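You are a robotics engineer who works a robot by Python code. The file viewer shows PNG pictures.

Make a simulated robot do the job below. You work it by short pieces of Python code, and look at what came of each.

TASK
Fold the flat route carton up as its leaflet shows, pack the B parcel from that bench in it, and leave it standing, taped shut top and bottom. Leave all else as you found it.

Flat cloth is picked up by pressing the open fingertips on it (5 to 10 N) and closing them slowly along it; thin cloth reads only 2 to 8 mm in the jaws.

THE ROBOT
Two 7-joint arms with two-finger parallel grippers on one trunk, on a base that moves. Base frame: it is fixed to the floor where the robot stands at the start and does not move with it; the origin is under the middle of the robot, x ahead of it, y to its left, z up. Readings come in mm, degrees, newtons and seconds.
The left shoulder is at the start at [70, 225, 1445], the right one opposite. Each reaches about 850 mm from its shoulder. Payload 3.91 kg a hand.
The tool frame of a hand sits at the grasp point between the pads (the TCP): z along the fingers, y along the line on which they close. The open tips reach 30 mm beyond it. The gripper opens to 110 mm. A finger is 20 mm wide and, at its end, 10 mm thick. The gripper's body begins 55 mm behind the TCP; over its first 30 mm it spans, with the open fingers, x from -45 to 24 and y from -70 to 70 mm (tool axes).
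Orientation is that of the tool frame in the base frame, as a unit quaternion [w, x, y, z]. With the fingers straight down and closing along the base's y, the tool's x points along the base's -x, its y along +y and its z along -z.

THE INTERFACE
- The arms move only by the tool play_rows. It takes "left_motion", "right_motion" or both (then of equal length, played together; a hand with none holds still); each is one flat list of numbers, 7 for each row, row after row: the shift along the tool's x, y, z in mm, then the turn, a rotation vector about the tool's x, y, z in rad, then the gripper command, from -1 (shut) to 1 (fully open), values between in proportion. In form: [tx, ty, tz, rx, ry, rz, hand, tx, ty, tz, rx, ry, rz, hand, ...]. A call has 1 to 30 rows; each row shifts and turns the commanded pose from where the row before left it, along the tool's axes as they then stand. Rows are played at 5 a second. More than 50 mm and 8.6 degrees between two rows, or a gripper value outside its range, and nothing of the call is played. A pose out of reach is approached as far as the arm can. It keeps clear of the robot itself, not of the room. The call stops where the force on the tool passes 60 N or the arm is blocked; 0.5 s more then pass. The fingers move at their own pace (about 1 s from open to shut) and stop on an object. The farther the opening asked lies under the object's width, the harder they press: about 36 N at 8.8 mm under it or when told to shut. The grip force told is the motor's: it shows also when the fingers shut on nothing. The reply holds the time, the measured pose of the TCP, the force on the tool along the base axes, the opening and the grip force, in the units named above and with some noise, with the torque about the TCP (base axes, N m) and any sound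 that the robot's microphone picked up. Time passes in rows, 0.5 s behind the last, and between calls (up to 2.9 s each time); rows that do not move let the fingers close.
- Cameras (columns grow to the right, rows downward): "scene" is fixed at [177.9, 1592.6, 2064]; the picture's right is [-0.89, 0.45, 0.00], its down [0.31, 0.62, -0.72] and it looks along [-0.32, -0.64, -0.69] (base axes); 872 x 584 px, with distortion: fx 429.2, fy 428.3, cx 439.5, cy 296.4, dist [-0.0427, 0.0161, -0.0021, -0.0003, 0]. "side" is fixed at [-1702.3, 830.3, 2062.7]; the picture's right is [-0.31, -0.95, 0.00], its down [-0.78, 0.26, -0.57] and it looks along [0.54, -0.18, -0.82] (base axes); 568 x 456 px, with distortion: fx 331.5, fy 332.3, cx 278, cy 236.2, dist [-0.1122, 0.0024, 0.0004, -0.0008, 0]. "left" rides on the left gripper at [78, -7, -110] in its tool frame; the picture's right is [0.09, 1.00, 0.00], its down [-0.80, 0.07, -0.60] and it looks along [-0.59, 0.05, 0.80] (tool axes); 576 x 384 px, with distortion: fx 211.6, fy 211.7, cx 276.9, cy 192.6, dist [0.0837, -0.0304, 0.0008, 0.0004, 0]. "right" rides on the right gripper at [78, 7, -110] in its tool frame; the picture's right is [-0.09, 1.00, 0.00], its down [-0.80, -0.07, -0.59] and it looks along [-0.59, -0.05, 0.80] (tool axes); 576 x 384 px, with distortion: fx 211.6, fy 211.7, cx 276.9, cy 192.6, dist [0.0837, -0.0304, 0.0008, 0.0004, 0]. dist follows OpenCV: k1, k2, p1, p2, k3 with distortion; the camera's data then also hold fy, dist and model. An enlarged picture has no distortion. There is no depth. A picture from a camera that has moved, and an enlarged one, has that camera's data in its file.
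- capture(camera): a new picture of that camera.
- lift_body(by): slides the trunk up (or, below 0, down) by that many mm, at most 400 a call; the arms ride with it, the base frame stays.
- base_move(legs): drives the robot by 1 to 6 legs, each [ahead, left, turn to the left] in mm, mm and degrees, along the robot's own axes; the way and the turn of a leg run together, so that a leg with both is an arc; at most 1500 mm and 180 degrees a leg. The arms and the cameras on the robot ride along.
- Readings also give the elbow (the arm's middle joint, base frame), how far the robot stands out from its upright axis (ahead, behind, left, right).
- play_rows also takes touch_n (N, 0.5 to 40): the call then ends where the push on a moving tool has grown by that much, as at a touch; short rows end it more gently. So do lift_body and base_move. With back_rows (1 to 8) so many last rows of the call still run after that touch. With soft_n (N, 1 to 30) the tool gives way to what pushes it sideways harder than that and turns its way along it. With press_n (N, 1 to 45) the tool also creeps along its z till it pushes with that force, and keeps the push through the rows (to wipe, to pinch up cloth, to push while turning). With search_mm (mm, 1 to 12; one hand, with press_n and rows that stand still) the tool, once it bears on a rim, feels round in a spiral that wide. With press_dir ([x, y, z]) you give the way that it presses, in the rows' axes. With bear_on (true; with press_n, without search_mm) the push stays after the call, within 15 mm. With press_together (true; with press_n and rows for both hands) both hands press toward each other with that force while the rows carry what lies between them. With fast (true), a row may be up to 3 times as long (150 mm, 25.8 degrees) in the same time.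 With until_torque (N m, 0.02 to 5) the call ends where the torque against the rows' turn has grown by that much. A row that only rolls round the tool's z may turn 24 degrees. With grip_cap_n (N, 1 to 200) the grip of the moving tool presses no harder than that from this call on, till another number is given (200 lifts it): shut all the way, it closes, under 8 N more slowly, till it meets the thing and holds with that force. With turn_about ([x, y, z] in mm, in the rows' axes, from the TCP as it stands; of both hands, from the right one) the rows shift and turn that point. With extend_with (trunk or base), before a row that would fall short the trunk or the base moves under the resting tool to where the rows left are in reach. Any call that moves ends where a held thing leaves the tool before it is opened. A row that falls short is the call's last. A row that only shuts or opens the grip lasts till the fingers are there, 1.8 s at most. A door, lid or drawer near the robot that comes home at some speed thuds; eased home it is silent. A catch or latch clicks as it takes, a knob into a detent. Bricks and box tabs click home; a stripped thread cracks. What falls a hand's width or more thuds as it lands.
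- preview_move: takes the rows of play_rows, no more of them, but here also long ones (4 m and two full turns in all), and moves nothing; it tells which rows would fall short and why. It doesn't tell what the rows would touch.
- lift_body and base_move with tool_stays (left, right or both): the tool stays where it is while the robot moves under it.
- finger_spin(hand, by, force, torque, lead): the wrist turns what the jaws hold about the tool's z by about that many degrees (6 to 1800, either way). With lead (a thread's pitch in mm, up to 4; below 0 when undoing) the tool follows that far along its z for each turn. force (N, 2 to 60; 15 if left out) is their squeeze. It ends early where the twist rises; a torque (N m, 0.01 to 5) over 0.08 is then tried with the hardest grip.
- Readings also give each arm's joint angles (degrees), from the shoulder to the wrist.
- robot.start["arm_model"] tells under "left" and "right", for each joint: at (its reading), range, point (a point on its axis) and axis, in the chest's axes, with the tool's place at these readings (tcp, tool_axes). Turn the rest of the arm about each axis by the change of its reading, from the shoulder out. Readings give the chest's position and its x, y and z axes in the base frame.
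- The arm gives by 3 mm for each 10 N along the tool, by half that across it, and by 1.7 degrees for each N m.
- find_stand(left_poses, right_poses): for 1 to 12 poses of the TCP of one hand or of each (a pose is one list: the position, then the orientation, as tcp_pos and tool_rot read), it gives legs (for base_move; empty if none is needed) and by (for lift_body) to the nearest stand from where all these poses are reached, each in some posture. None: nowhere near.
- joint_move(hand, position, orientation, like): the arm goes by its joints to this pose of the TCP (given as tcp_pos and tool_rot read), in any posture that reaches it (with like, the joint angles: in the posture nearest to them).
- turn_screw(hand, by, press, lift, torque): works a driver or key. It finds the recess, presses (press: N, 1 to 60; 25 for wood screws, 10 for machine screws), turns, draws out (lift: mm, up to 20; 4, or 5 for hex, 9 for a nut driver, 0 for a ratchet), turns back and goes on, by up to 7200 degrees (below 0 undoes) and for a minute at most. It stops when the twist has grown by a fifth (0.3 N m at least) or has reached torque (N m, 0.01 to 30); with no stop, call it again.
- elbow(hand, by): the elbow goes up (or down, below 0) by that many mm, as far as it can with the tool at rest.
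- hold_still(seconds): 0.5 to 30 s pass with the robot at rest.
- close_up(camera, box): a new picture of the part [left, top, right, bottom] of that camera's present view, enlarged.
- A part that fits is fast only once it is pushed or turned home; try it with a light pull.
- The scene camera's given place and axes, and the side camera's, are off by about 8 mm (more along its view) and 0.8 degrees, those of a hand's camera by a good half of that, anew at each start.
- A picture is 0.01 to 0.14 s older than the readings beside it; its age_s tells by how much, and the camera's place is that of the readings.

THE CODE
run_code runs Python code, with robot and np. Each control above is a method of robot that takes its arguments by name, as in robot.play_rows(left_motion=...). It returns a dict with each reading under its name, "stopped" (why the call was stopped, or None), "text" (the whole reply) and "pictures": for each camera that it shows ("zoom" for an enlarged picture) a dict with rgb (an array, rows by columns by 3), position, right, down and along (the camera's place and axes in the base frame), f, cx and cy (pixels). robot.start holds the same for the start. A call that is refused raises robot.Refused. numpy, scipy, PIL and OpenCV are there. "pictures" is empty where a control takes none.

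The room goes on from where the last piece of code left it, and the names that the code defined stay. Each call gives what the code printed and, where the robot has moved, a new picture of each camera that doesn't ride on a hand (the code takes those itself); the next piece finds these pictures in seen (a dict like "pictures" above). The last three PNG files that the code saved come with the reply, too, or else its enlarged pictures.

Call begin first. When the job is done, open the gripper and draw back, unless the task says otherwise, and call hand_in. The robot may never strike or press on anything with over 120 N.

Request:
begin()

```text
The code runs in /workdir/runs/start0.
time_s: 0.0
left_tcp_pos: [435.1, 84.0, 928.2]
left_tool_rot: [-0.001, 0.0, 1.0, 0.0]
left_force: [-0.6, 0.6, 0.2]
left_moment: [-0.01, -0.02, 0.05]
left_grip_width: 110.1
left_gripper_force: 0.1
left_joint angles: [1.6, -0.7, -22.4, 87.3, 7.2, -89.0, 15.2]
left_elbow: [93.4, 212.1, 1146.2]
right_tcp_pos: [424.1, -286.7, 958.0]
right_tool_rot: [-0.001, -0.001, 1.0, 0.0]
right_force: [-0.5, -0.1, 0.1]
right_moment: [0.02, 0.03, 0.0]
right_grip_width: 110.1
right_gripper_force: 0.0
right_joint angles: [-4.5, 0.1, 7.2, 98.4, 10.1, -93.9, -17.3]
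right_elbow: [67.7, -225.3, 1144.9]
trunk travel left (down, up): [-940.0, 0.0]
robot x, y, heading: [-0.7, 0.7, 0.1]
stands out: [481.0, 265.0, 284.0, 357.0]
chest position: [4.4, -0.4, 1444.8]
chest axes: [[1.0, 0.0, -0.0028], [0.0, 1.0, 0.0006], [0.0028, -0.0006, 1.0]]
at 0 s; pictures: scene, side
```

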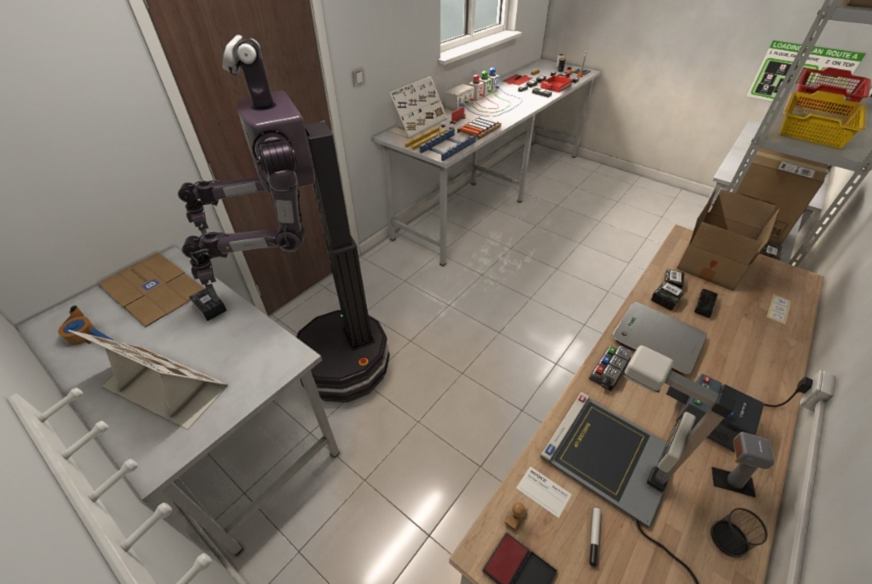

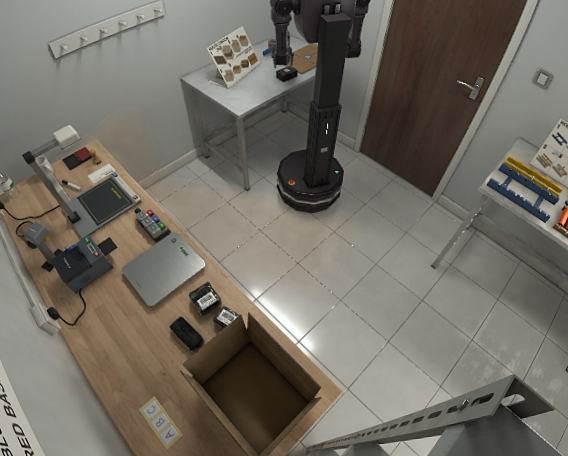

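```python
from PIL import Image
import cv2
print(robot.start.keys())
print(robot.start['arm_model'])
def save(p,name,scale=1):
    im=Image.fromarray(np.asarray(p['rgb']).astype(np.uint8))
    if scale!=1: im=im.resize((int(im.width*scale),int(im.height*scale)),Image.LANCZOS)
    im.save(name)
r=robot.close_up(camera='side',box=[195,15,275,95]); save(r['pictures']['zoom'],'a.png')
print({k:v for k,v in r['pictures']['zoom'].items() if k!='rgb'}, r['pictures']['zoom']['rgb'].shape)
r=robot.capture(camera='left'); save(r['pictures']['left'],'b.png',2)
print({k:v for k,v in r['pictures']['left'].items() if k!='rgb'})
r=robot.capture(camera='right'); save(r['pictures']['right'],'c.png',2)
print(r.keys())
```

```text
dict_keys(['stopped', 'text', 'time_s', 'left_tcp_pos', 'left_tool_rot', 'left_force', 'left_moment', 'left_grip_width', 'left_gripper_force', 'left_joint angles', 'left_elbow', 'right_tcp_pos', 'right_tool_rot', 'right_force', 'right_moment', 'right_grip_width', 'right_gripper_force', 'right_joint angles', 'right_elbow', 'trunk travel left (down, up)', 'robot x, y, heading', 'stands out', 'chest position', 'chest axes', 'pictures', 'arm_model'])
{'left': {'at': [1.58, -0.75, -22.37, 87.35, 7.18, -88.99, 15.2], 'range': [[-66.0, 170.0], [-23.0, 147.0], [-147.0, 147.0], [2.0, 144.0], [-84.0, 84.0], [-115.0, 115.0], [-172.0, 172.0]], 'point': [[66.0, 155.9, 0.3], [66.0, 225.9, 0.2], [68.7, 224.6, -89.7], [93.5, 214.1, -298.9], [356.8, 105.7, -322.7], [429.2, 86.1, -323.6], [429.4, 86.0, -378.6]], 'axis': [[0.0, -1.0, 0.0006], [0.9995, 0.0, 0.0303], [-0.0303, 0.0137, 0.9994], [-0.3808, -0.9247, 0.0011], [0.0125, -0.004, 0.9999], [-0.2622, -0.965, -0.0005], [-0.0046, 0.0007, 1.0]], 'slides': [False, False, False, False, False, False, False], 'tcp': [430.0, 85.9, -513.6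], 'tool_axes': [[-1.0, 0.0, -0.0046], [0.0, 1.0, -0.0007], [0.0046, -0.0007, -1.0]]}, 'right': {'at': [-4.52, 0.11, 7.2, 98.43, 10.13, -93.92, -17.27], 'range': [[-66.0, 170.0], [-23.0, 147.0], [-147.0, 147.0], [2.0, 144.0], [-84.0, 84.0], [-115.0, 115.0], [-172.0, 172.0]], 'point': [[66.0, -154.1, 0.5], [66.0, -224.1, 0.5], [59.1, -224.4, -89.2], [62.9, -227.4, -300.1], [346.4, -263.1, -299.6], [417.8, -285.3, -294.2], [418.1, -285.3, -349.2]], 'axis': [[0.0, -1.0, 0.0006], [-0.9971, 0.0, 0.076], [-0.076, -0.0025, -0.9971], [-0.1249, -0.9921, 0.012], [0.0697, -0.0209, -0.9973], [-0.297, -0.9549, -0.0008], [0.0045, -0.0006, -1.0]], 'slides': [False, False, False, False, False, False, False], 'tcp': [418.7, -285.4, -484.2], 'tool_axes': [[-1.0, 0.0001, -0.0045], [0.0001, 1.0, -0.0006], [0.0045, -0.0006, -1.0]]}}
{'position': array([-1702.3,   830.3,  2062.7]), 'right': array([-0.3121, -0.9501,  0.    ]), 'down': array([-0.78  ,  0.2562, -0.571 ]), 'along': array([ 0.5425, -0.1782, -0.821 ]), 'f': 1635.0, 'cx': 509.7, 'cy': 1163.3, 'age_s': 0.021} (453, 568, 3)
{'position': array([ 357.5,   78.1, 1038.3]), 'right': array([-8.85e-02,  9.96e-01,  2.00e-04]), 'down': array([0.8016, 0.0712, 0.5937]), 'along': array([ 0.5913,  0.0527, -0.8047]), 'f': 211.6, 'cx': 276.9, 'cy': 192.6, 'fy': 211.7, 'dist': array([ 0.0837, -0.0304,  0.0008,  0.0004,  0.    ]), 'model': 'radial', 'age_s': 0.028}
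dict_keys(['stopped', 'text', 'taken', 'pictures'])
at 0 s; pictures: a.png, b.png, c.png
```

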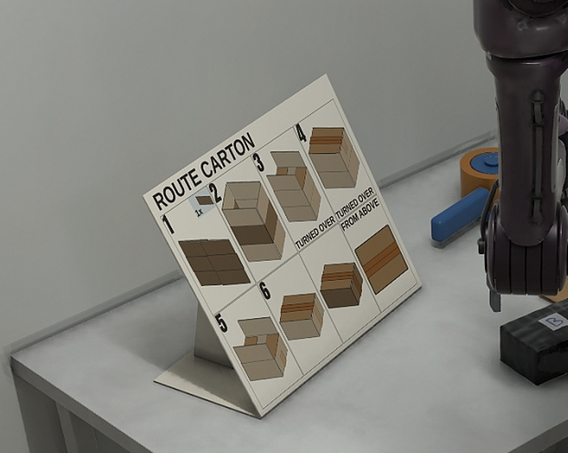

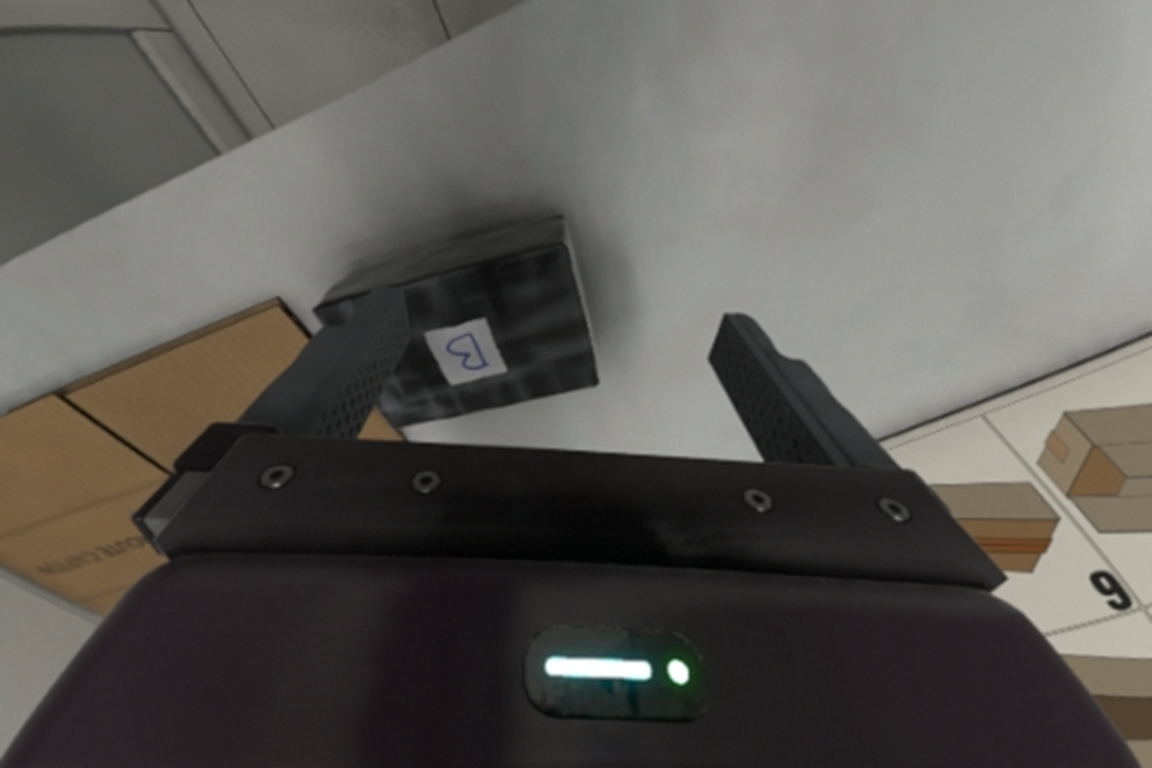

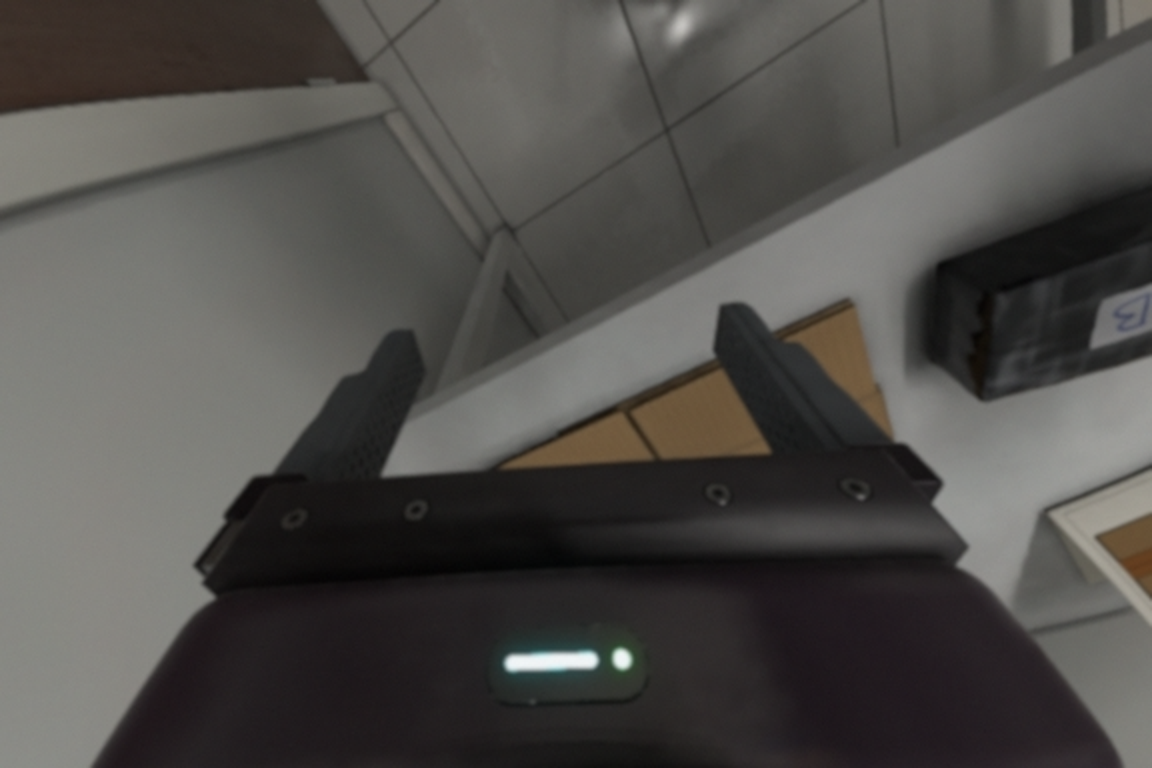

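```python
r=robot.close_up(camera='scene',box=[40,235,240,375]); save(r['pictures']['zoom'],'a.png',1.3)
r=robot.close_up(camera='side',box=[207,24,259,88]); save(r['pictures']['zoom'],'b.png',2)
r=robot.close_up(camera='scene',box=[45,290,125,360]); save(r['pictures']['zoom'],'c.png',1.2)
```

```text
at 0 s; pictures: a.png, b.png, c.png
```

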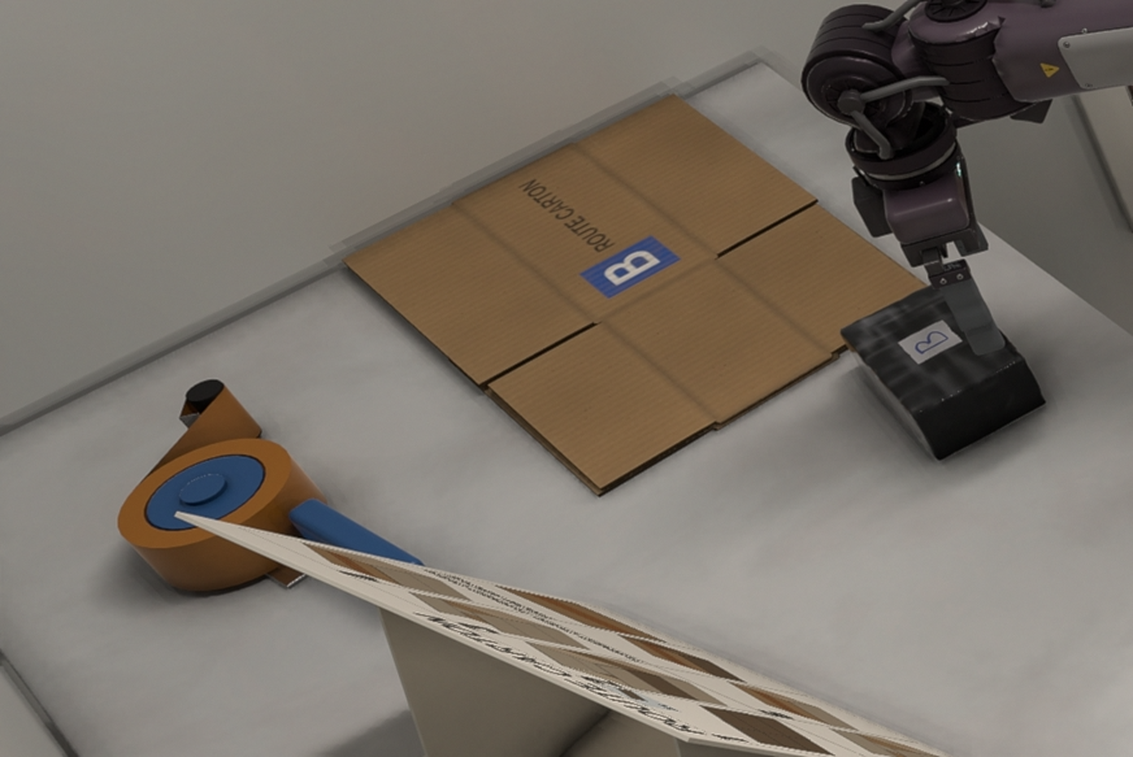

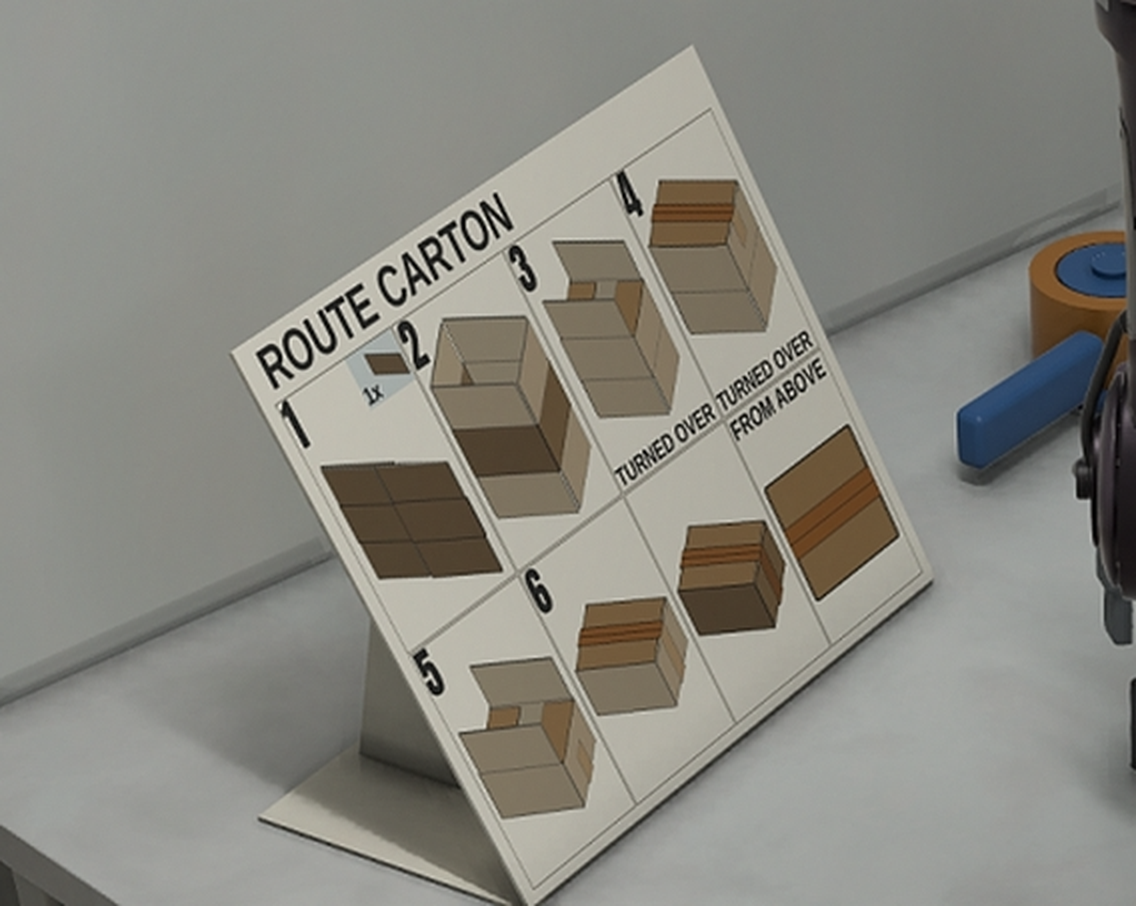

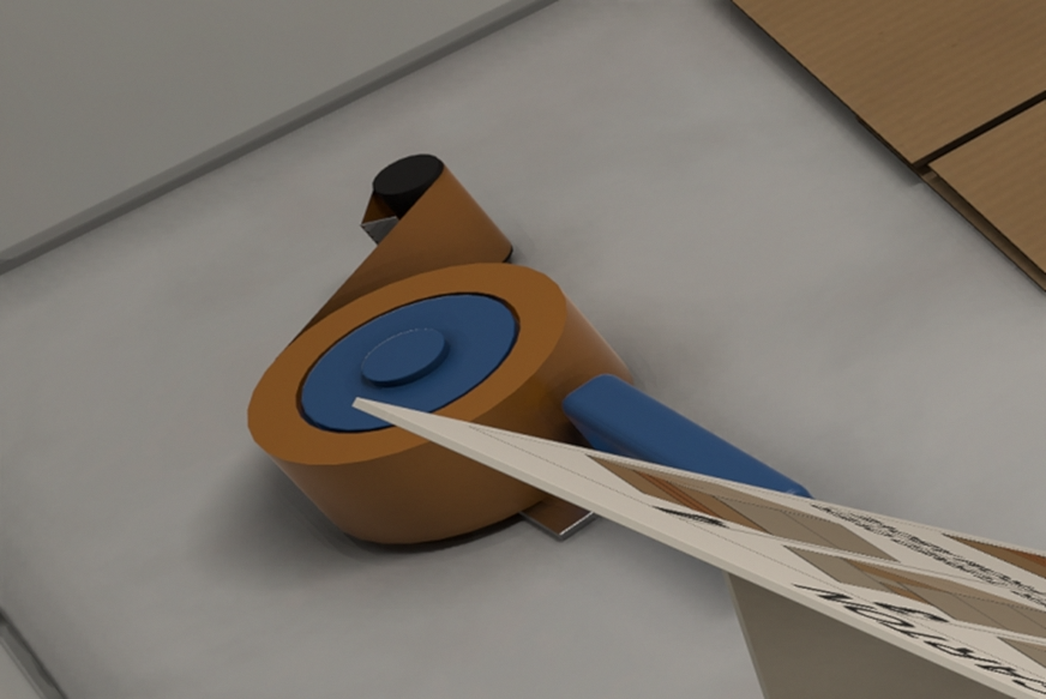

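```python
from scipy.spatial.transform import Rotation as Rot, Slerp
import pickle, math
np.set_printoptions(precision=1, suppress=True, linewidth=160)
def q2R(q): return Rot.from_quat([q[1],q[2],q[3],q[0]]).as_matrix()
def R2q(R):
    q=Rot.from_matrix(R).as_quat(); return [float(q[3]),float(q[0]),float(q[1]),float(q[2])]
def unit(v): v=np.array(v,float); return v/np.linalg.norm(v)
def Kd(p):
    K=np.array([[p['f'],0,p['cx']],[0,p.get('fy',p['f']),p['cy']],[0,0,1.]])
    d=np.array(p.get('dist',[0,0,0,0,0]),float)
    return K,d
def camR(p):
    M=np.array([p['right'],p['down'],p['along']],float).T
    U,_,Vt=np.linalg.svd(M); return U@Vt
def ray(p,u,v):
    K,d=Kd(p)
    xy=cv2.undistortPointsIter(np.array([[[u,v]]],float),K,d,None,None,(cv2.TERM_CRITERIA_COUNT|cv2.TERM_CRITERIA_EPS,50,1e-9))[0,0]
    return np.array(p['position'],float), unit(camR(p)@np.array([xy[0],xy[1],1]))
def onz(p,u,v,z):
    o,d=ray(p,u,v); return o+d*(z-o[2])/d[2]
def onplane(p,u,v,P,n):
    o,d=ray(p,u,v); n=np.array(n,float); return o+d*((np.array(P)-o)@n)/(d@n)
def proj(p,X):
    K,d=Kd(p); X=np.atleast_2d(np.array(X,float))
    Xc=(X-np.array(p['position']))@camR(p)
    uv,_=cv2.projectPoints(Xc,np.zeros(3),np.zeros(3),K,d)
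    return uv[:,0]
def tri(obs):
    A=np.zeros((3,3));b=np.zeros(3);rs=[]
    for p,u,v in obs:
        o,d=ray(p,u,v); M=np.eye(3)-np.outer(d,d); A+=M;b+=M@o; rs.append((o,M))
    X=np.linalg.solve(A,b)
    return X,[float(np.linalg.norm(M@(X-o))) for o,M in rs]
S0=robot.start['pictures']
print(S0.keys())
sc=S0['scene']; sd=S0['side']
print('corner',tri([(sc,321,357),(sd,238,114)]))
print('corner2',tri([(sc,143,501),(sd,181,77)]))
pl=robot.capture(camera='left')['pictures']['left']; pr=robot.capture(camera='right')['pictures']['right']
print(tri([(pl,279/2,297/2),(pr,852/2,299/2)]))
for z in (750,780):
  for n,(u,v) in dict(c1=(321,357),c2=(143,501),c3=(174,246),c4=(19,325),k1=(99,283),k2=(160,253),k3=(146,326),gun=(72,325),parcel=(208,303)).items():
    print(z,n,onz(sc,u,v,z))
```

```text
dict_keys(['scene', 'right', 'left', 'side'])
corner (array([129.5, 500. , 787.7]), [0.6180063272663642, 0.6180063272663278])
corner2 (array([744.2, 789.3, 783. ]), [0.15815324043428325, 0.15815324043430934])
(array([493.9, -84.5, 784.8]), [3.1474525881708475, 3.1474525881708537])
750 c1 [127.9 468.6 750. ]
750 c2 [758.9 768.4 750. ]
750 c3 [ 614.4 -567.   750. ]
750 c4 [1236.4 -263.1  750. ]
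750 k1 [ 946.3 -416.2  750. ]
750 k2 [ 681.1 -535.9  750. ]
750 k3 [745.8 -16.3 750. ]
750 gun [1031.7 -162.8  750. ]
750 parcel [495.5 -45.6 750. ]
780 c1 [129.  494.3 780. ]
780 c2 [745.6 787.2 780. ]
780 c3 [ 604.4 -517.7  780. ]
780 c4 [1212.2 -220.7  780. ]
780 k1 [ 928.7 -370.3  780. ]
780 k2 [ 669.6 -487.3  780. ]
780 k3 [732.8  20.4 780. ]
780 gun [1012.2 -122.7  780. ]
780 parcel [488.3  -8.2 780. ]
at 0 s; pictures: none, as the robot has not moved
```

```python
TH=np.radians(25.2)
O_T=np.array([604.,-518.,0]); A_=np.array([np.cos(TH),np.sin(TH),0]); B_=np.array([-np.sin(TH),np.cos(TH),0]); Z_=np.array([0,0,1.])
def W(a,b,z): return O_T+a*A_+b*B_+z*Z_
def T(X): X=np.array(X,float)-O_T; return np.array([X@A_,X@B_,X@Z_])
def topview(p,z,a0,a1,b0,b1,s=1.0,grid=50):
    # image up = +a, image left = +b
    aa=np.arange(a1,a0,-1/s); bb=np.arange(b1,b0,-1/s)
    Bg,Ag=np.meshgrid(bb,aa)
    X=O_T+Ag.reshape(-1,1)*A_+Bg.reshape(-1,1)*B_+z*Z_
    Xc=(X-np.array(p['position']))@camR(p)
    K,d=Kd(p); x=Xc[:,0]/Xc[:,2]; y=Xc[:,1]/Xc[:,2]; r2=x*x+y*y
    k=1+d[0]*r2+d[1]*r2*r2
    u=K[0,0]*(x*k+2*d[2]*x*y+d[3]*(r2+2*x*x))+K[0,2]; v=K[1,1]*(y*k+d[2]*(r2+2*y*y)+2*d[3]*x*y)+K[1,2]
    bad=(Xc[:,2]<1)|(r2>3.2); u[bad]=-10
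    im=cv2.remap(np.asarray(p['rgb']).astype(np.uint8),u.reshape(Ag.shape).astype(np.float32),v.reshape(Ag.shape).astype(np.float32),cv2.INTER_CUBIC)
    if grid:
        ov=im.copy()
        for a in range(int(np.ceil(a0/grid))*grid,int(a1)+1,grid):
            y=int(round((a1-a)*s)); cv2.line(ov,(0,y),(im.shape[1],y),(0,255,255),1)
        for b in range(int(np.ceil(b0/grid))*grid,int(b1)+1,grid):
            x=int(round((b1-b)*s)); cv2.line(ov,(x,0),(x,im.shape[0]),(0,255,255),1)
        im=cv2.addWeighted(ov,0.3,im,0.7,0)
        for a in range(int(np.ceil(a0/grid))*grid,int(a1)+1,grid):
            cv2.putText(im,str(a),(2,int((a1-a)*s)-2),0,0.4,(255,255,0),1)
        for b in range(int(np.ceil(b0/grid))*grid,int(b1)+1,grid):
            cv2.putText(im,str(b),(int((b1-b)*s)+2,12),0,0.4,(255,255,0),1)
    return im
z=robot.close_up(camera='scene',box=[10,230,340,510])['pictures']['zoom']
Image.fromarray(topview(z,783,-50,750,-50,1200,1.0)).save('a.png')
z2=robot.close_up(camera='side',box=[200,20,266,92])['pictures']['zoom']
save(z2,'b.png',1)
z3=robot.close_up(camera='side',box=[230,20,330,100])['pictures']['zoom']
save(z3,'c.png',2)
print(T([0,0,0]))
```

```text
[-326.   725.9    0. ]
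at 0 s; pictures: a.png, b.png, c.png
```

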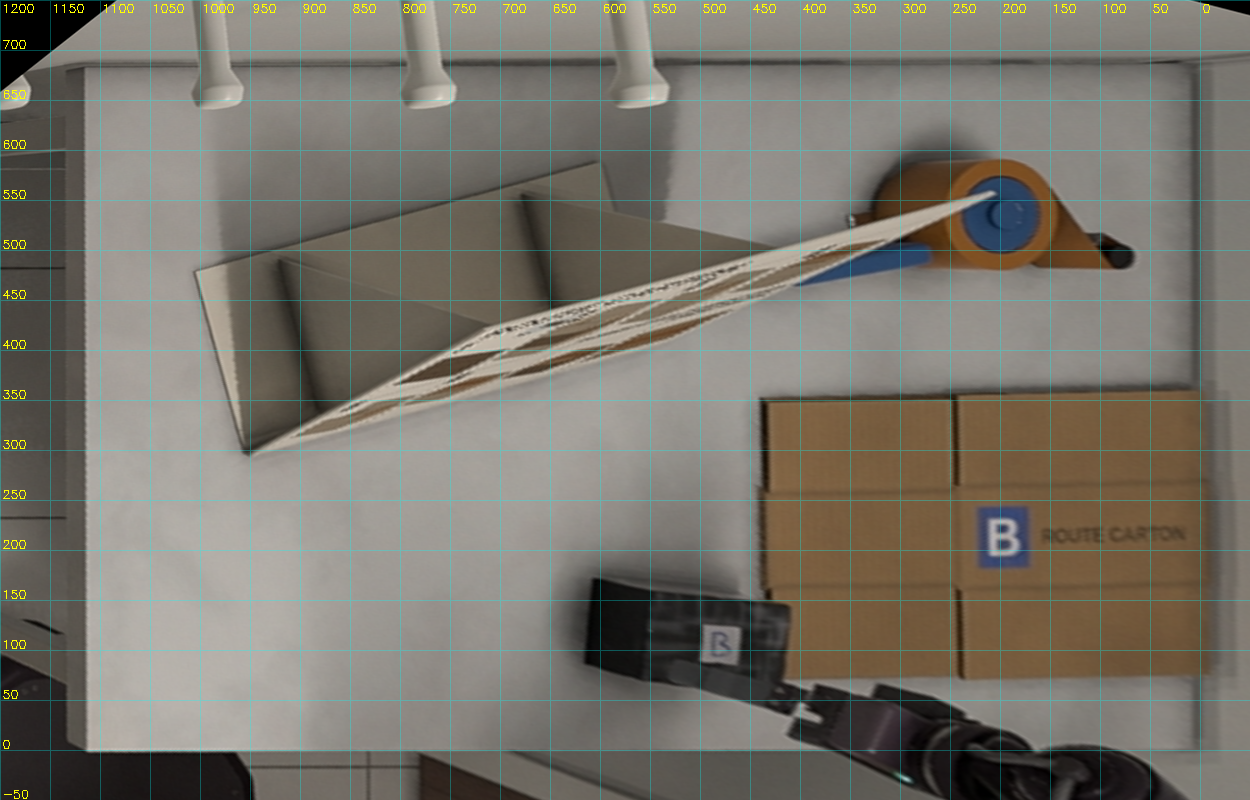

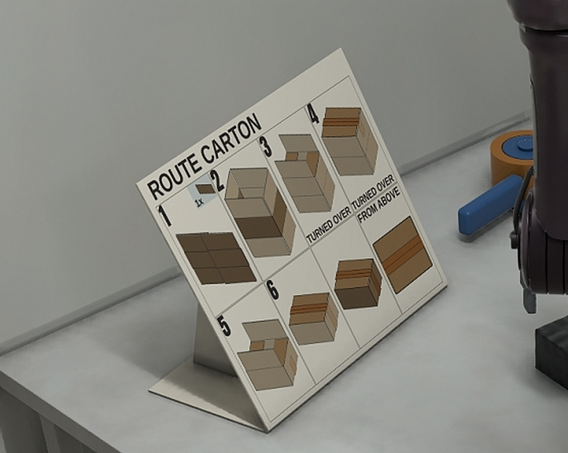

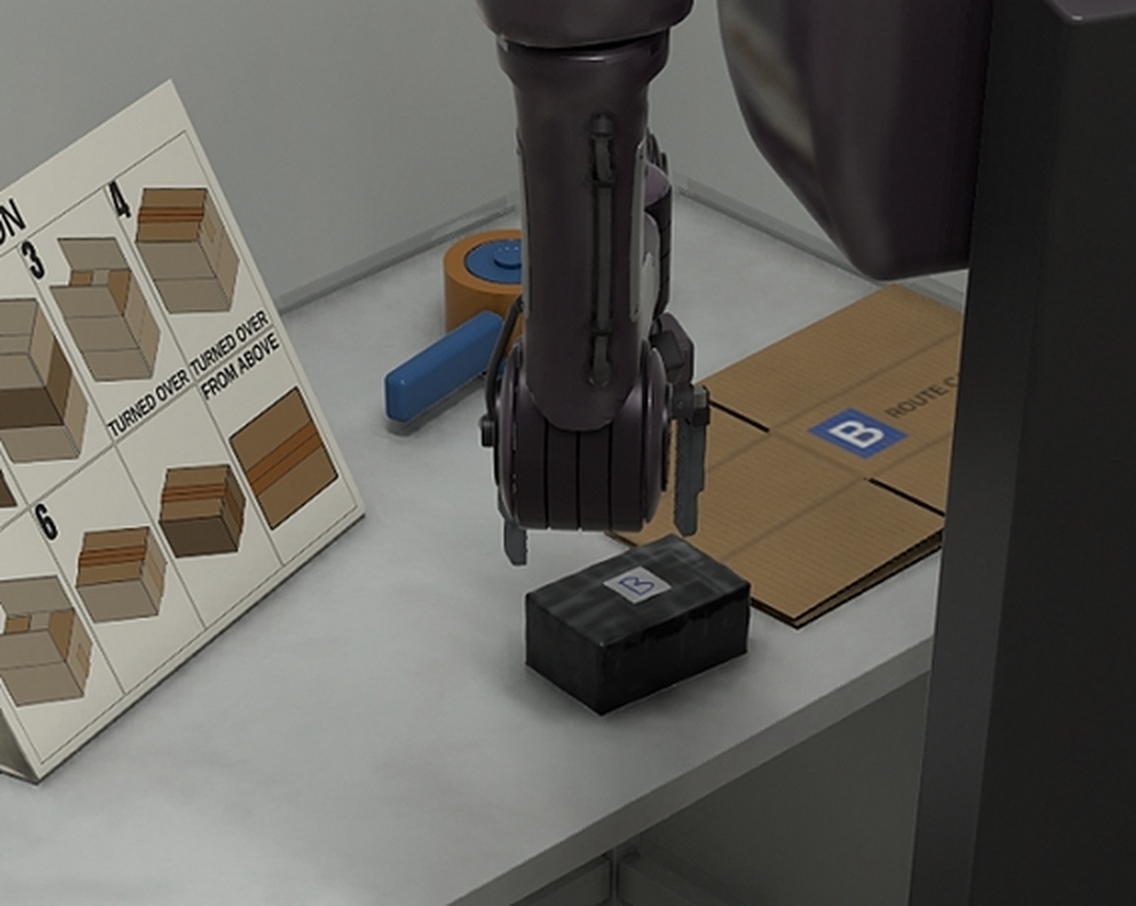

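```python
import time
ST=dict(robot.start)
GR={'left':1.0,'right':1.0}
def upd(r):
    for k,v in r.items():
        if k not in('pictures',): ST[k]=v
    return r
def pose(h): return np.array(ST[h+'_tcp_pos'],float), q2R(ST[h+'_tool_rot'])
RT=np.array([A_,B_,Z_]).T   # table->base
def Rt(z,y=None,x=None):
    # tool rotation from directions given in the table frame
    z=unit(z)
    if y is not None:
        y=np.array(y,float); y=unit(y-z*(y@z)); x=np.cross(y,z)
    else:
        x=np.array(x,float); x=unit(x-z*(x@z)); y=np.cross(z,x)
    return np.array([x,y,z]).T
def tp(h):
    p,R=pose(h); return T(p), RT.T@R
def g(w): return float(np.clip(w/55.-1,-1,1))
def show(hs=('left','right')):
    if isinstance(hs,str): hs=[hs]
    for h in hs:
        p,R=tp(h)
        print(h,'p',p,'x',np.round(R[:,0],2).tolist(),'y',np.round(R[:,1],2).tolist(),'z',np.round(R[:,2],2).tolist(),'F',RT.T@np.array(ST[h+'_force']),'M',np.round(RT.T@np.array(ST[h+'_moment']),2).tolist(),'w',ST[h+'_grip_width'],'gf',ST[h+'_gripper_force'],'J',np.round(ST[h+'_joint angles']).astype(int).tolist(),'el',T(ST[h+'_elbow']).round())
def interp(p0,R0,p1,R1,n):
    rv=Rot.from_matrix(R0.T@R1).as_rotvec()
    return [(p0+(p1-p0)*k/n, R0@Rot.from_rotvec(rv*k/n).as_matrix()) for k in range(1,n+1)]
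def nsteps(p0,R0,p1,R1,mm,deg):
    return max(1,int(np.ceil(np.linalg.norm(p1-p0)/mm-1e-6)),int(np.ceil(np.degrees(Rot.from_matrix(R0.T@R1).magnitude())/deg-1e-6)))
def torows(p0,R0,seq,grips):
    rows=[]
    for (p,R),gg in zip(seq,grips):
        rows.append([*(R0.T@(p-p0)),*Rot.from_matrix(R0.T@R).as_rotvec(),gg]); p0,R0=p,R
    return [[float(x) for x in r] for r in rows]
def sounds(r):
    for l in r['text'].split('\n'):
        key=l.split(':')[0]
        if key not in robot.start and l.strip() and not l.startswith('at '): print('  >>',l)
def play(rows,**kw):
    # rows: dict hand->list of rows
    n=len(next(iter(rows.values())))
    for i in range(0,n,30):
        a={h+'_motion':sum(rows[h][i:i+30],[]) for h in rows}
        r=upd(robot.play_rows(**a,**kw))
        for h in rows: GR[h]=rows[h][i:i+30][-1][6]
        sounds(r)
        if r['stopped']: print('STOPPED',r['stopped']); break
    return r
def path(wps,mm=35,deg=7,start=None,tail=0,preview=False,**kw):
    # wps: list of dicts hand->(p,R[,grip width]) in the table frame
    hs=sorted({h for w in wps for h in w})
    cur={h:(start[h] if start and h in start else tp(h)) for h in hs}
    st=dict(cur); seq={h:[] for h in hs}; gs={h:[] for h in hs}; gc={h:GR[h] for h in hs}
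    for w in wps:
        tg={}
        for h in hs:
            e=w.get(h,(None,None))
            tg[h]=(cur[h][0] if e[0] is None else np.array(e[0],float), cur[h][1] if e[1] is None else e[1])
            if len(e)>2 and e[2] is not None: gc[h]=g(e[2])
        n=max(nsteps(*cur[h],*tg[h],mm,deg) for h in hs)
        for h in hs:
            seq[h]+=interp(*cur[h],*tg[h],n); gs[h]+=[gc[h]]*n; cur[h]=tg[h]
    for h in hs:
        seq[h]+=[cur[h]]*tail; gs[h]+=[gc[h]]*tail
    rows={h:torows(*st[h],seq[h],gs[h]) for h in hs}
    if preview:
        r=robot.preview_move(**{h+'_motion':sum(rows[h][:30],[]) for h in rows}); print(r['text']); return r
    return play(rows,**kw)
def go(h,p=None,R=None,w=None,**kw): return path([{h:(p,R,w)}],**kw)
def rel(h,d,**kw): return go(h,tp(h)[0]+np.array(d,float),**kw)
def grip(h,w,**kw): return play({h:[[0,0,0,0,0,0,g(w)]]},**kw)
def cap(c): return robot.capture(camera=c)['pictures'][c]
def zoom(c,box): return robot.close_up(camera=c,box=[int(b) for b in box])['pictures']['zoom']
def base():
    x,y,h=ST['robot x, y, heading']; t=T([x,y,0]); return t[0],t[1],h-np.degrees(TH)
DOWN=Rt([0,0,-1],y=[0,1,0])
show()
pL,RL=tp('left'); pR,RR=tp('right')
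r=path([{'left':(pL+[0,0,200],None),'right':(pR+[0,0,170],None)}])
print(r['text']); show(); print(base())
```

```text
left p [103.5 616.6 928.2] x [-0.9, 0.43, 0.0] y [0.43, 0.9, 0.0] z [-0.0, 0.0, -1.0] F [-0.3  0.8  0.2] M [-0.02, -0.01, 0.05] w 110.1 gf 0.1 J [2, -1, -22, 87, 7, -89, 15] el [-151.  878. 1146.]
right p [-64.3 285.9 958. ] x [-0.91, 0.42, 0.0] y [0.42, 0.91, 0.0] z [-0.0, 0.0, -1.0] F [-0.5  0.1  0.1] M [0.03, 0.02, 0.0] w 110.1 gf 0.0 J [-4, 0, 7, 98, 10, -94, -17] el [-361.  493. 1145.]
  >> right hand out of reach, approached as far as the arm can: row 2 (row 2: the arm would meet the robot's body; short by 28.0 mm and 0.0 degrees)
  >> left joints allow a turn about the tool's z of: [350.0, -20.0]
  >> right joints allow a turn about the tool's z of: [0.0, -200.0]
time_s: 4.9
left_tcp_pos: [435.0, 85.8, 996.2]
left_tool_rot: [0.0, -0.001, 1.0, 0.001]
left_force: [-0.7, 0.0, 0.5]
left_moment: [0.0, 0.01, 0.0]
left_grip_width: 110.1
left_gripper_force: 0.1
left_joint angles: [54.1, 25.9, -75.9, 86.6, -84.3, -31.9, 144.9]
left_elbow: [299.8, 338.3, 1286.4]
right_tcp_pos: [423.5, -285.9, 988.9]
right_tool_rot: [-0.001, -0.001, 1.0, 0.001]
right_force: [-0.2, 0.5, -0.1]
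right_moment: [-0.02, 0.0, -0.02]
right_grip_width: 110.1
right_gripper_force: 0.0
right_joint angles: [-0.5, 9.8, -7.5, 99.0, 54.3, -102.0, -46.0]
right_elbow: [85.8, -272.6, 1149.4]
right hand out of reach, approached as far as the arm can: row 2 (row 2: the arm would meet the robot's body; short by 28.0 mm and 0.0 degrees)
left joints allow a turn about the tool's z of: [350.0, -20.0]
right joints allow a turn about the tool's z of: [0.0, -200.0]
trunk travel left (down, up): [-940.0, 0.0]
robot x, y, heading: [-0.7, 0.7, 0.1]
stands out: [531.0, 265.0, 412.0, 356.0]
chest position: [5.7, -0.4, 1444.3]
chest axes: [[1.0, 0.0, -0.0035], [0.0, 1.0, 0.0003], [0.0035, -0.0003, 1.0]]
left p [104.2 618.3 996.2] x [-0.91, 0.42, -0.0] y [0.42, 0.91, 0.0] z [0.0, 0.0, -1.0] F [-0.6  0.3  0.5] M [0.0, 0.01, 0.0] w 110.1 gf 0.1 J [54, 26, -76, 87, -84, -32, 145] el [  89.  904. 1286.]
right p [-64.5 286.9 988.9] x [-0.91, 0.42, 0.0] y [0.42, 0.91, 0.0] z [-0.0, 0.0, -1.0] F [ 0.   0.5 -0.1] M [-0.02, 0.01, -0.02] w 110.1 gf 0.0 J [0, 10, -8, 99, 54, -102, -46] el [-364.  443. 1149.]
(np.float64(-326.2972000913989), np.float64(726.8025297235239), np.float64(-25.099999999999998))
at 5 s; pictures: scene, side
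```

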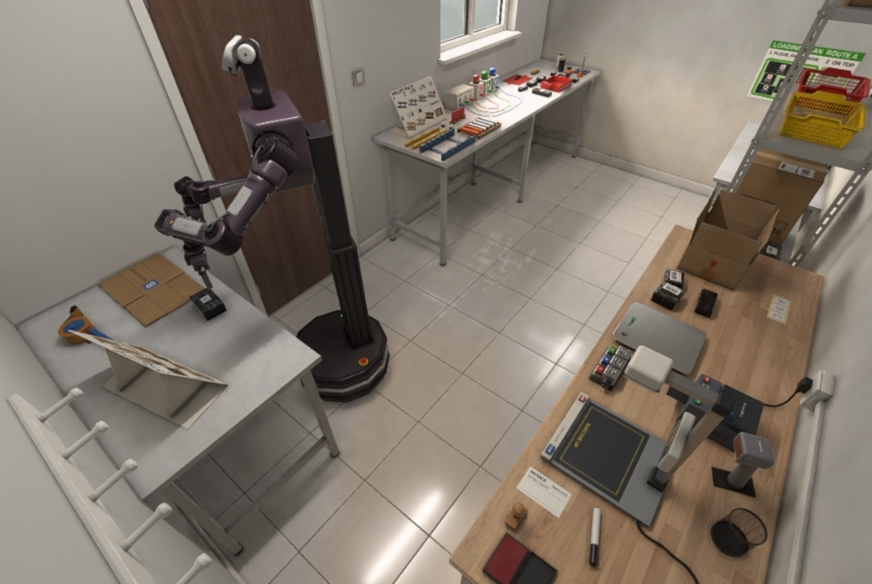

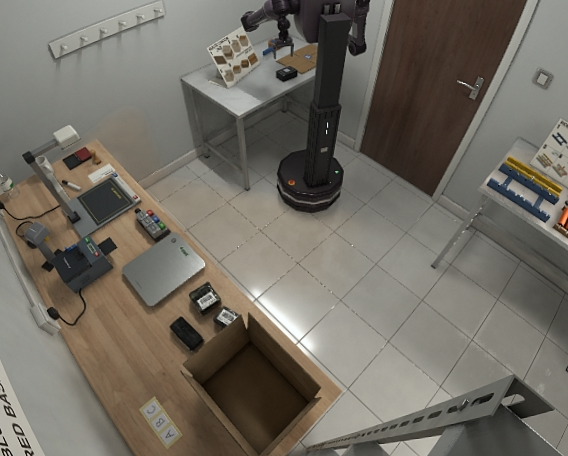

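```python
from scipy.optimize import least_squares
AM=robot.start['arm_model']
def rod(a,t):
    K=np.array([[0,-a[2],a[1]],[a[2],0,-a[0]],[-a[1],a[0],0]]); return np.eye(3)+np.sin(t)*K+(1-np.cos(t))*K@K
AMn={h:dict(at=np.array(AM[h]['at']),pt=np.array(AM[h]['point']),ax=np.array([unit(a) for a in AM[h]['axis']]),tcp=np.array(AM[h]['tcp']),R=np.array(AM[h]['tool_axes']).T,rng=np.array(AM[h]['range'])) for h in AM}
def fkc(h,q):
    m=AMn[h]; R=np.eye(3); t=np.zeros(3); pts=[]
    for i in range(7):
        pts.append(R@m['pt'][i]+t)
        Ri=rod(m['ax'][i],np.radians(q[i]-m['at'][i])); ti=m['pt'][i]-Ri@m['pt'][i]
        t=R@ti+t; R=R@Ri
    return R@m['tcp']+t, R@m['R'], np.array(pts)
def chest():
    return T(ST['chest position']), RT.T@np.array(ST['chest axes']).T
def chest_at(a,b,hd,z=1444.8):
    Rc=rod([0,0,1],np.radians(hd)); return np.array([a,b,z])+Rc@np.array([5.,0,0]),Rc
def fk(h,q,ch=None):
    c,Rc=ch or chest(); p,R,pts=fkc(h,q); return Rc@p+c,Rc@R,pts@Rc.T+c
def ik(h,p,R,ch=None,q0=None,wq=0.02,margin=3):
    m=AMn[h]; ch=ch or chest()
    q0=np.array(ST[h+'_joint angles'] if q0 is None else q0,float)
    lo=m['rng'][:,0]+margin; hi=m['rng'][:,1]-margin
    def f(q):
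        pp,RR,_=fk(h,q,ch)
        return np.r_[pp-p, 300*Rot.from_matrix(R.T@RR).as_rotvec(), wq*(q-q0)]
    s=least_squares(f,np.clip(q0,lo+.01,hi-.01),bounds=(lo,hi),max_nfev=60)
    return s.x,float(np.linalg.norm(s.fun[:6]))
def iks(h,p,R,ch=None,n=14,seed=0):
    rs=np.random.RandomState(seed); m=AMn[h]; out=[]
    for i in range(n):
        q0=m['rng'][:,0]*0.7+rs.rand(7)*(m['rng'][:,1]-m['rng'][:,0])*0.7
        q,e=ik(h,np.array(p,float),R,ch,q0,wq=0.005)
        if e<2: out.append(q)
    return out
for h in ('left','right'):
    p,R,pts=fk(h,ST[h+'_joint angles']); print(p,tp(h)[0],np.round(R,2).tolist()); print(pts)
r=robot.close_up(camera='scene',box=[130,130,330,330]); save(r['pictures']['zoom'],'a.png',1.5)
```

```text
[102.5 618.7 997. ] [104.2 618.3 996.2] [[-0.9, 0.43, 0.01], [0.43, 0.9, -0.0], [-0.01, 0.0, -1.0]]
[[-194.9  836.  1444.4]
 [-165.   899.4 1444.4]
 [ -89.1  906.9 1396.8]
 [  89.7  904.9 1284.9]
 [ 140.3  625.7 1250.9]
 [ 101.5  618.8 1187. ]
 [ 101.8  618.8 1132. ]]
[-65.1 288.3 989.3] [-64.5 286.9 988.9] [[-0.9, 0.43, 0.0], [0.43, 0.9, 0.0], [-0.0, 0.0, -1.0]]
[[-326.9  555.5 1444.5]
 [-356.7  492.2 1444.5]
 [-364.   478.6 1355.9]
 [-362.   441.  1148.3]
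 [ -89.1  357.7 1163.8]
 [ -65.5  288.3 1179.3]
 [ -65.4  288.3 1124.3]]
at 5 s; pictures: a.png
```

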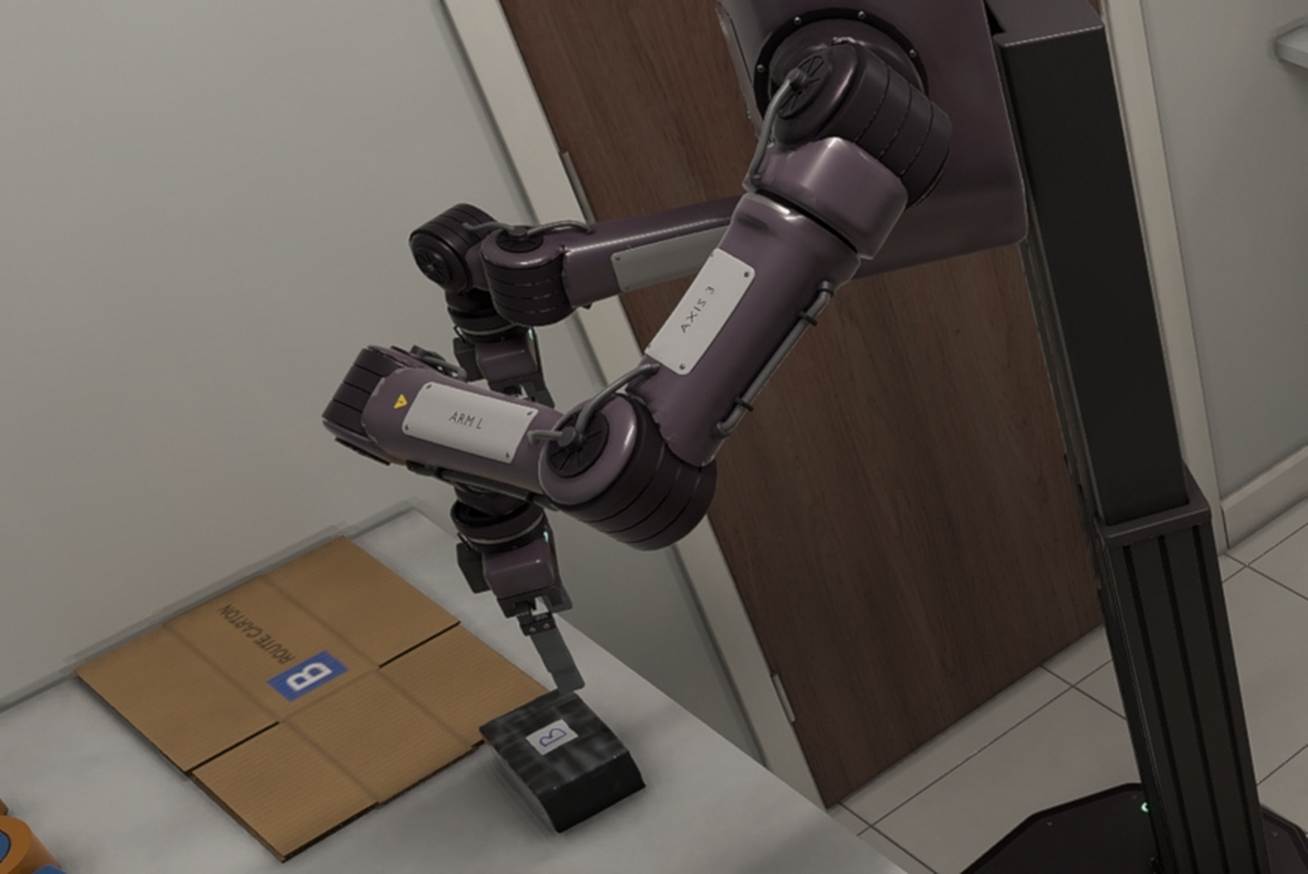

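```python
def jm(h,p,R,like=None):
    a=dict(hand=h,position=[float(x) for x in W(*p)],orientation=R2q(RT@R))
    if like is not None: a['like']=[float(x) for x in like]
    r=upd(robot.joint_move(**a)); sounds(r)
    if r['stopped']: print('STOPPED',r['stopped'])
    return r
def jq(h,q):
    p,R,_=fk(h,q); return jm(h,p,R,q)
def drive(a,b,hd,**kw):
    a0,b0,h0=base(); d=rod([0,0,1],-np.radians(h0))@np.array([a-a0,b-b0,0]); legs=[]
    if np.linalg.norm(d)>1: legs.append([float(d[0]),float(d[1]),0.])
    if abs(hd-h0)>0.3: legs.append([0.,0.,float(hd-h0)])
    r=upd(robot.base_move(legs=legs,**kw)); sounds(r)
    if r['stopped']: print('STOPPED',r['stopped'])
    print('base',np.round(base(),1)); return r
QN={'left':[5,5,-10,105,0,-70,0],'right':[5,5,10,105,0,-70,0]}
for h in QN: print(fk(h,QN[h])[0],np.round(fk(h,QN[h])[1],2).tolist())
jq('left',QN['left']); jq('right',QN['right']); show()
```

```text
[ 271.6  638.4 1099.2] [[-0.6, 0.57, 0.56], [0.49, 0.82, -0.3], [-0.63, 0.1, -0.77]]
[  50.6  171.5 1113.9] [[-0.64, 0.58, 0.5], [0.4, 0.81, -0.42], [-0.65, -0.07, -0.76]]
left p [ 272.6  636.7 1099.3] x [-0.61, 0.49, -0.62] y [0.57, 0.82, 0.1] z [0.56, -0.3, -0.77] F [-0.2  0.7 -0.8] M [0.01, -0.02, -0.01] w 110.1 gf 0.0 J [5, 5, -10, 106, -2, -70, 2] el [-115.  902. 1150.]
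right p [  49.1  171.  1115.7] x [-0.64, 0.41, -0.65] y [0.58, 0.81, -0.07] z [0.49, -0.42, -0.76] F [-0.4 -0.1 -0.2] M [0.03, 0.01, -0.02] w 110.1 gf 0.1 J [5, 5, 10, 106, 1, -71, -1] el [-330.  452. 1149.]
at 10 s; pictures: scene, side
```

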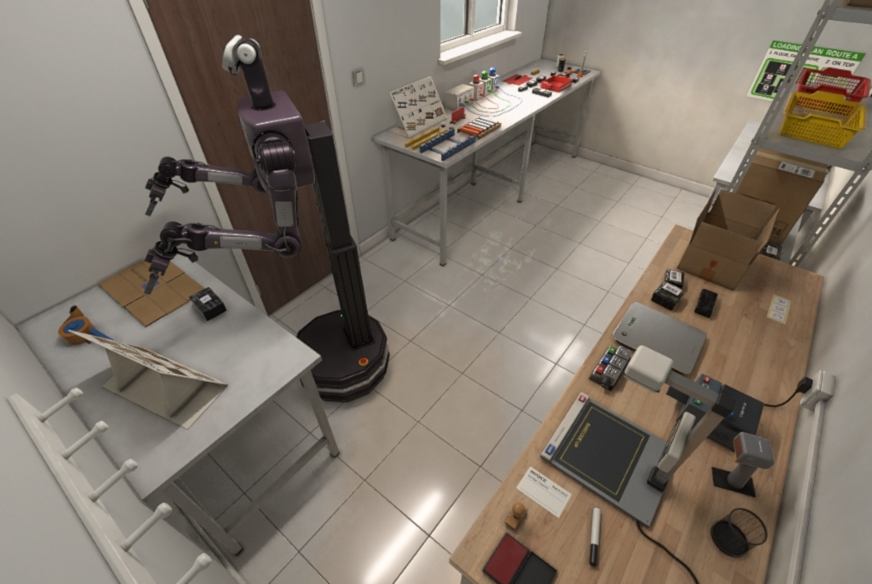

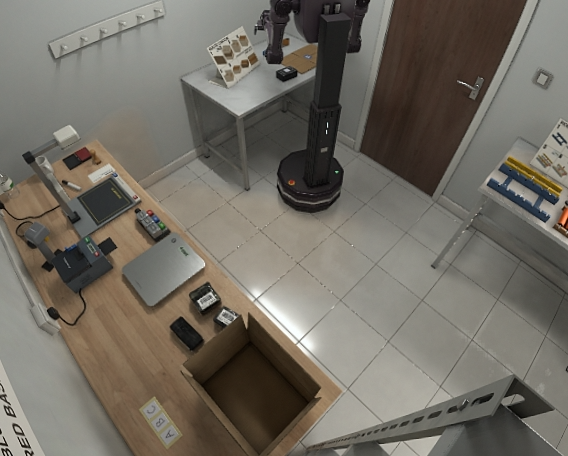

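```python
drive(-370,600,0); show()
pl=cap('left'); pr=cap('right')
def saver(p,name,s=2):
    Image.fromarray(np.asarray(p['rgb']).astype(np.uint8)[::-1,::-1]).resize((int(p['rgb'].shape[1]*s),int(p['rgb'].shape[0]*s)),Image.LANCZOS).save(name)
save(pl,'a.png',2); save(pr,'b.png',2)
```

```text
>> stops so far: 1
  >> stopped in leg 1: the robot was blocked (the scanner: something stands in an arm's way); the commanded pose is now the measured one
STOPPED stopped in leg 1: the robot was blocked (the scanner: something stands in an arm's way); the commanded pose is now the measured one
base [-356.4  625.4  -25.1]
left p [ 236.9  536.6 1098.7] x [-0.61, 0.49, -0.62] y [0.57, 0.82, 0.1] z [0.56, -0.3, -0.77] F [-0.3 -0.1 -0.2] M [-0.02, -0.0, -0.02] w 110.1 gf 0.1 J [5, 5, -10, 106, -2, -70, 2] el [-150.  803. 1151.]
right p [  14.1   70.1 1116. ] x [-0.64, 0.41, -0.65] y [0.58, 0.81, -0.07] z [0.5, -0.42, -0.76] F [0.4 0.3 0.3] M [-0.03, 0.0, -0.01] w 110.1 gf 0.0 J [5, 5, 10, 106, 1, -71, -1] el [-366.  349. 1152.]
at 16 s; pictures: scene, side, a.png, b.png
```

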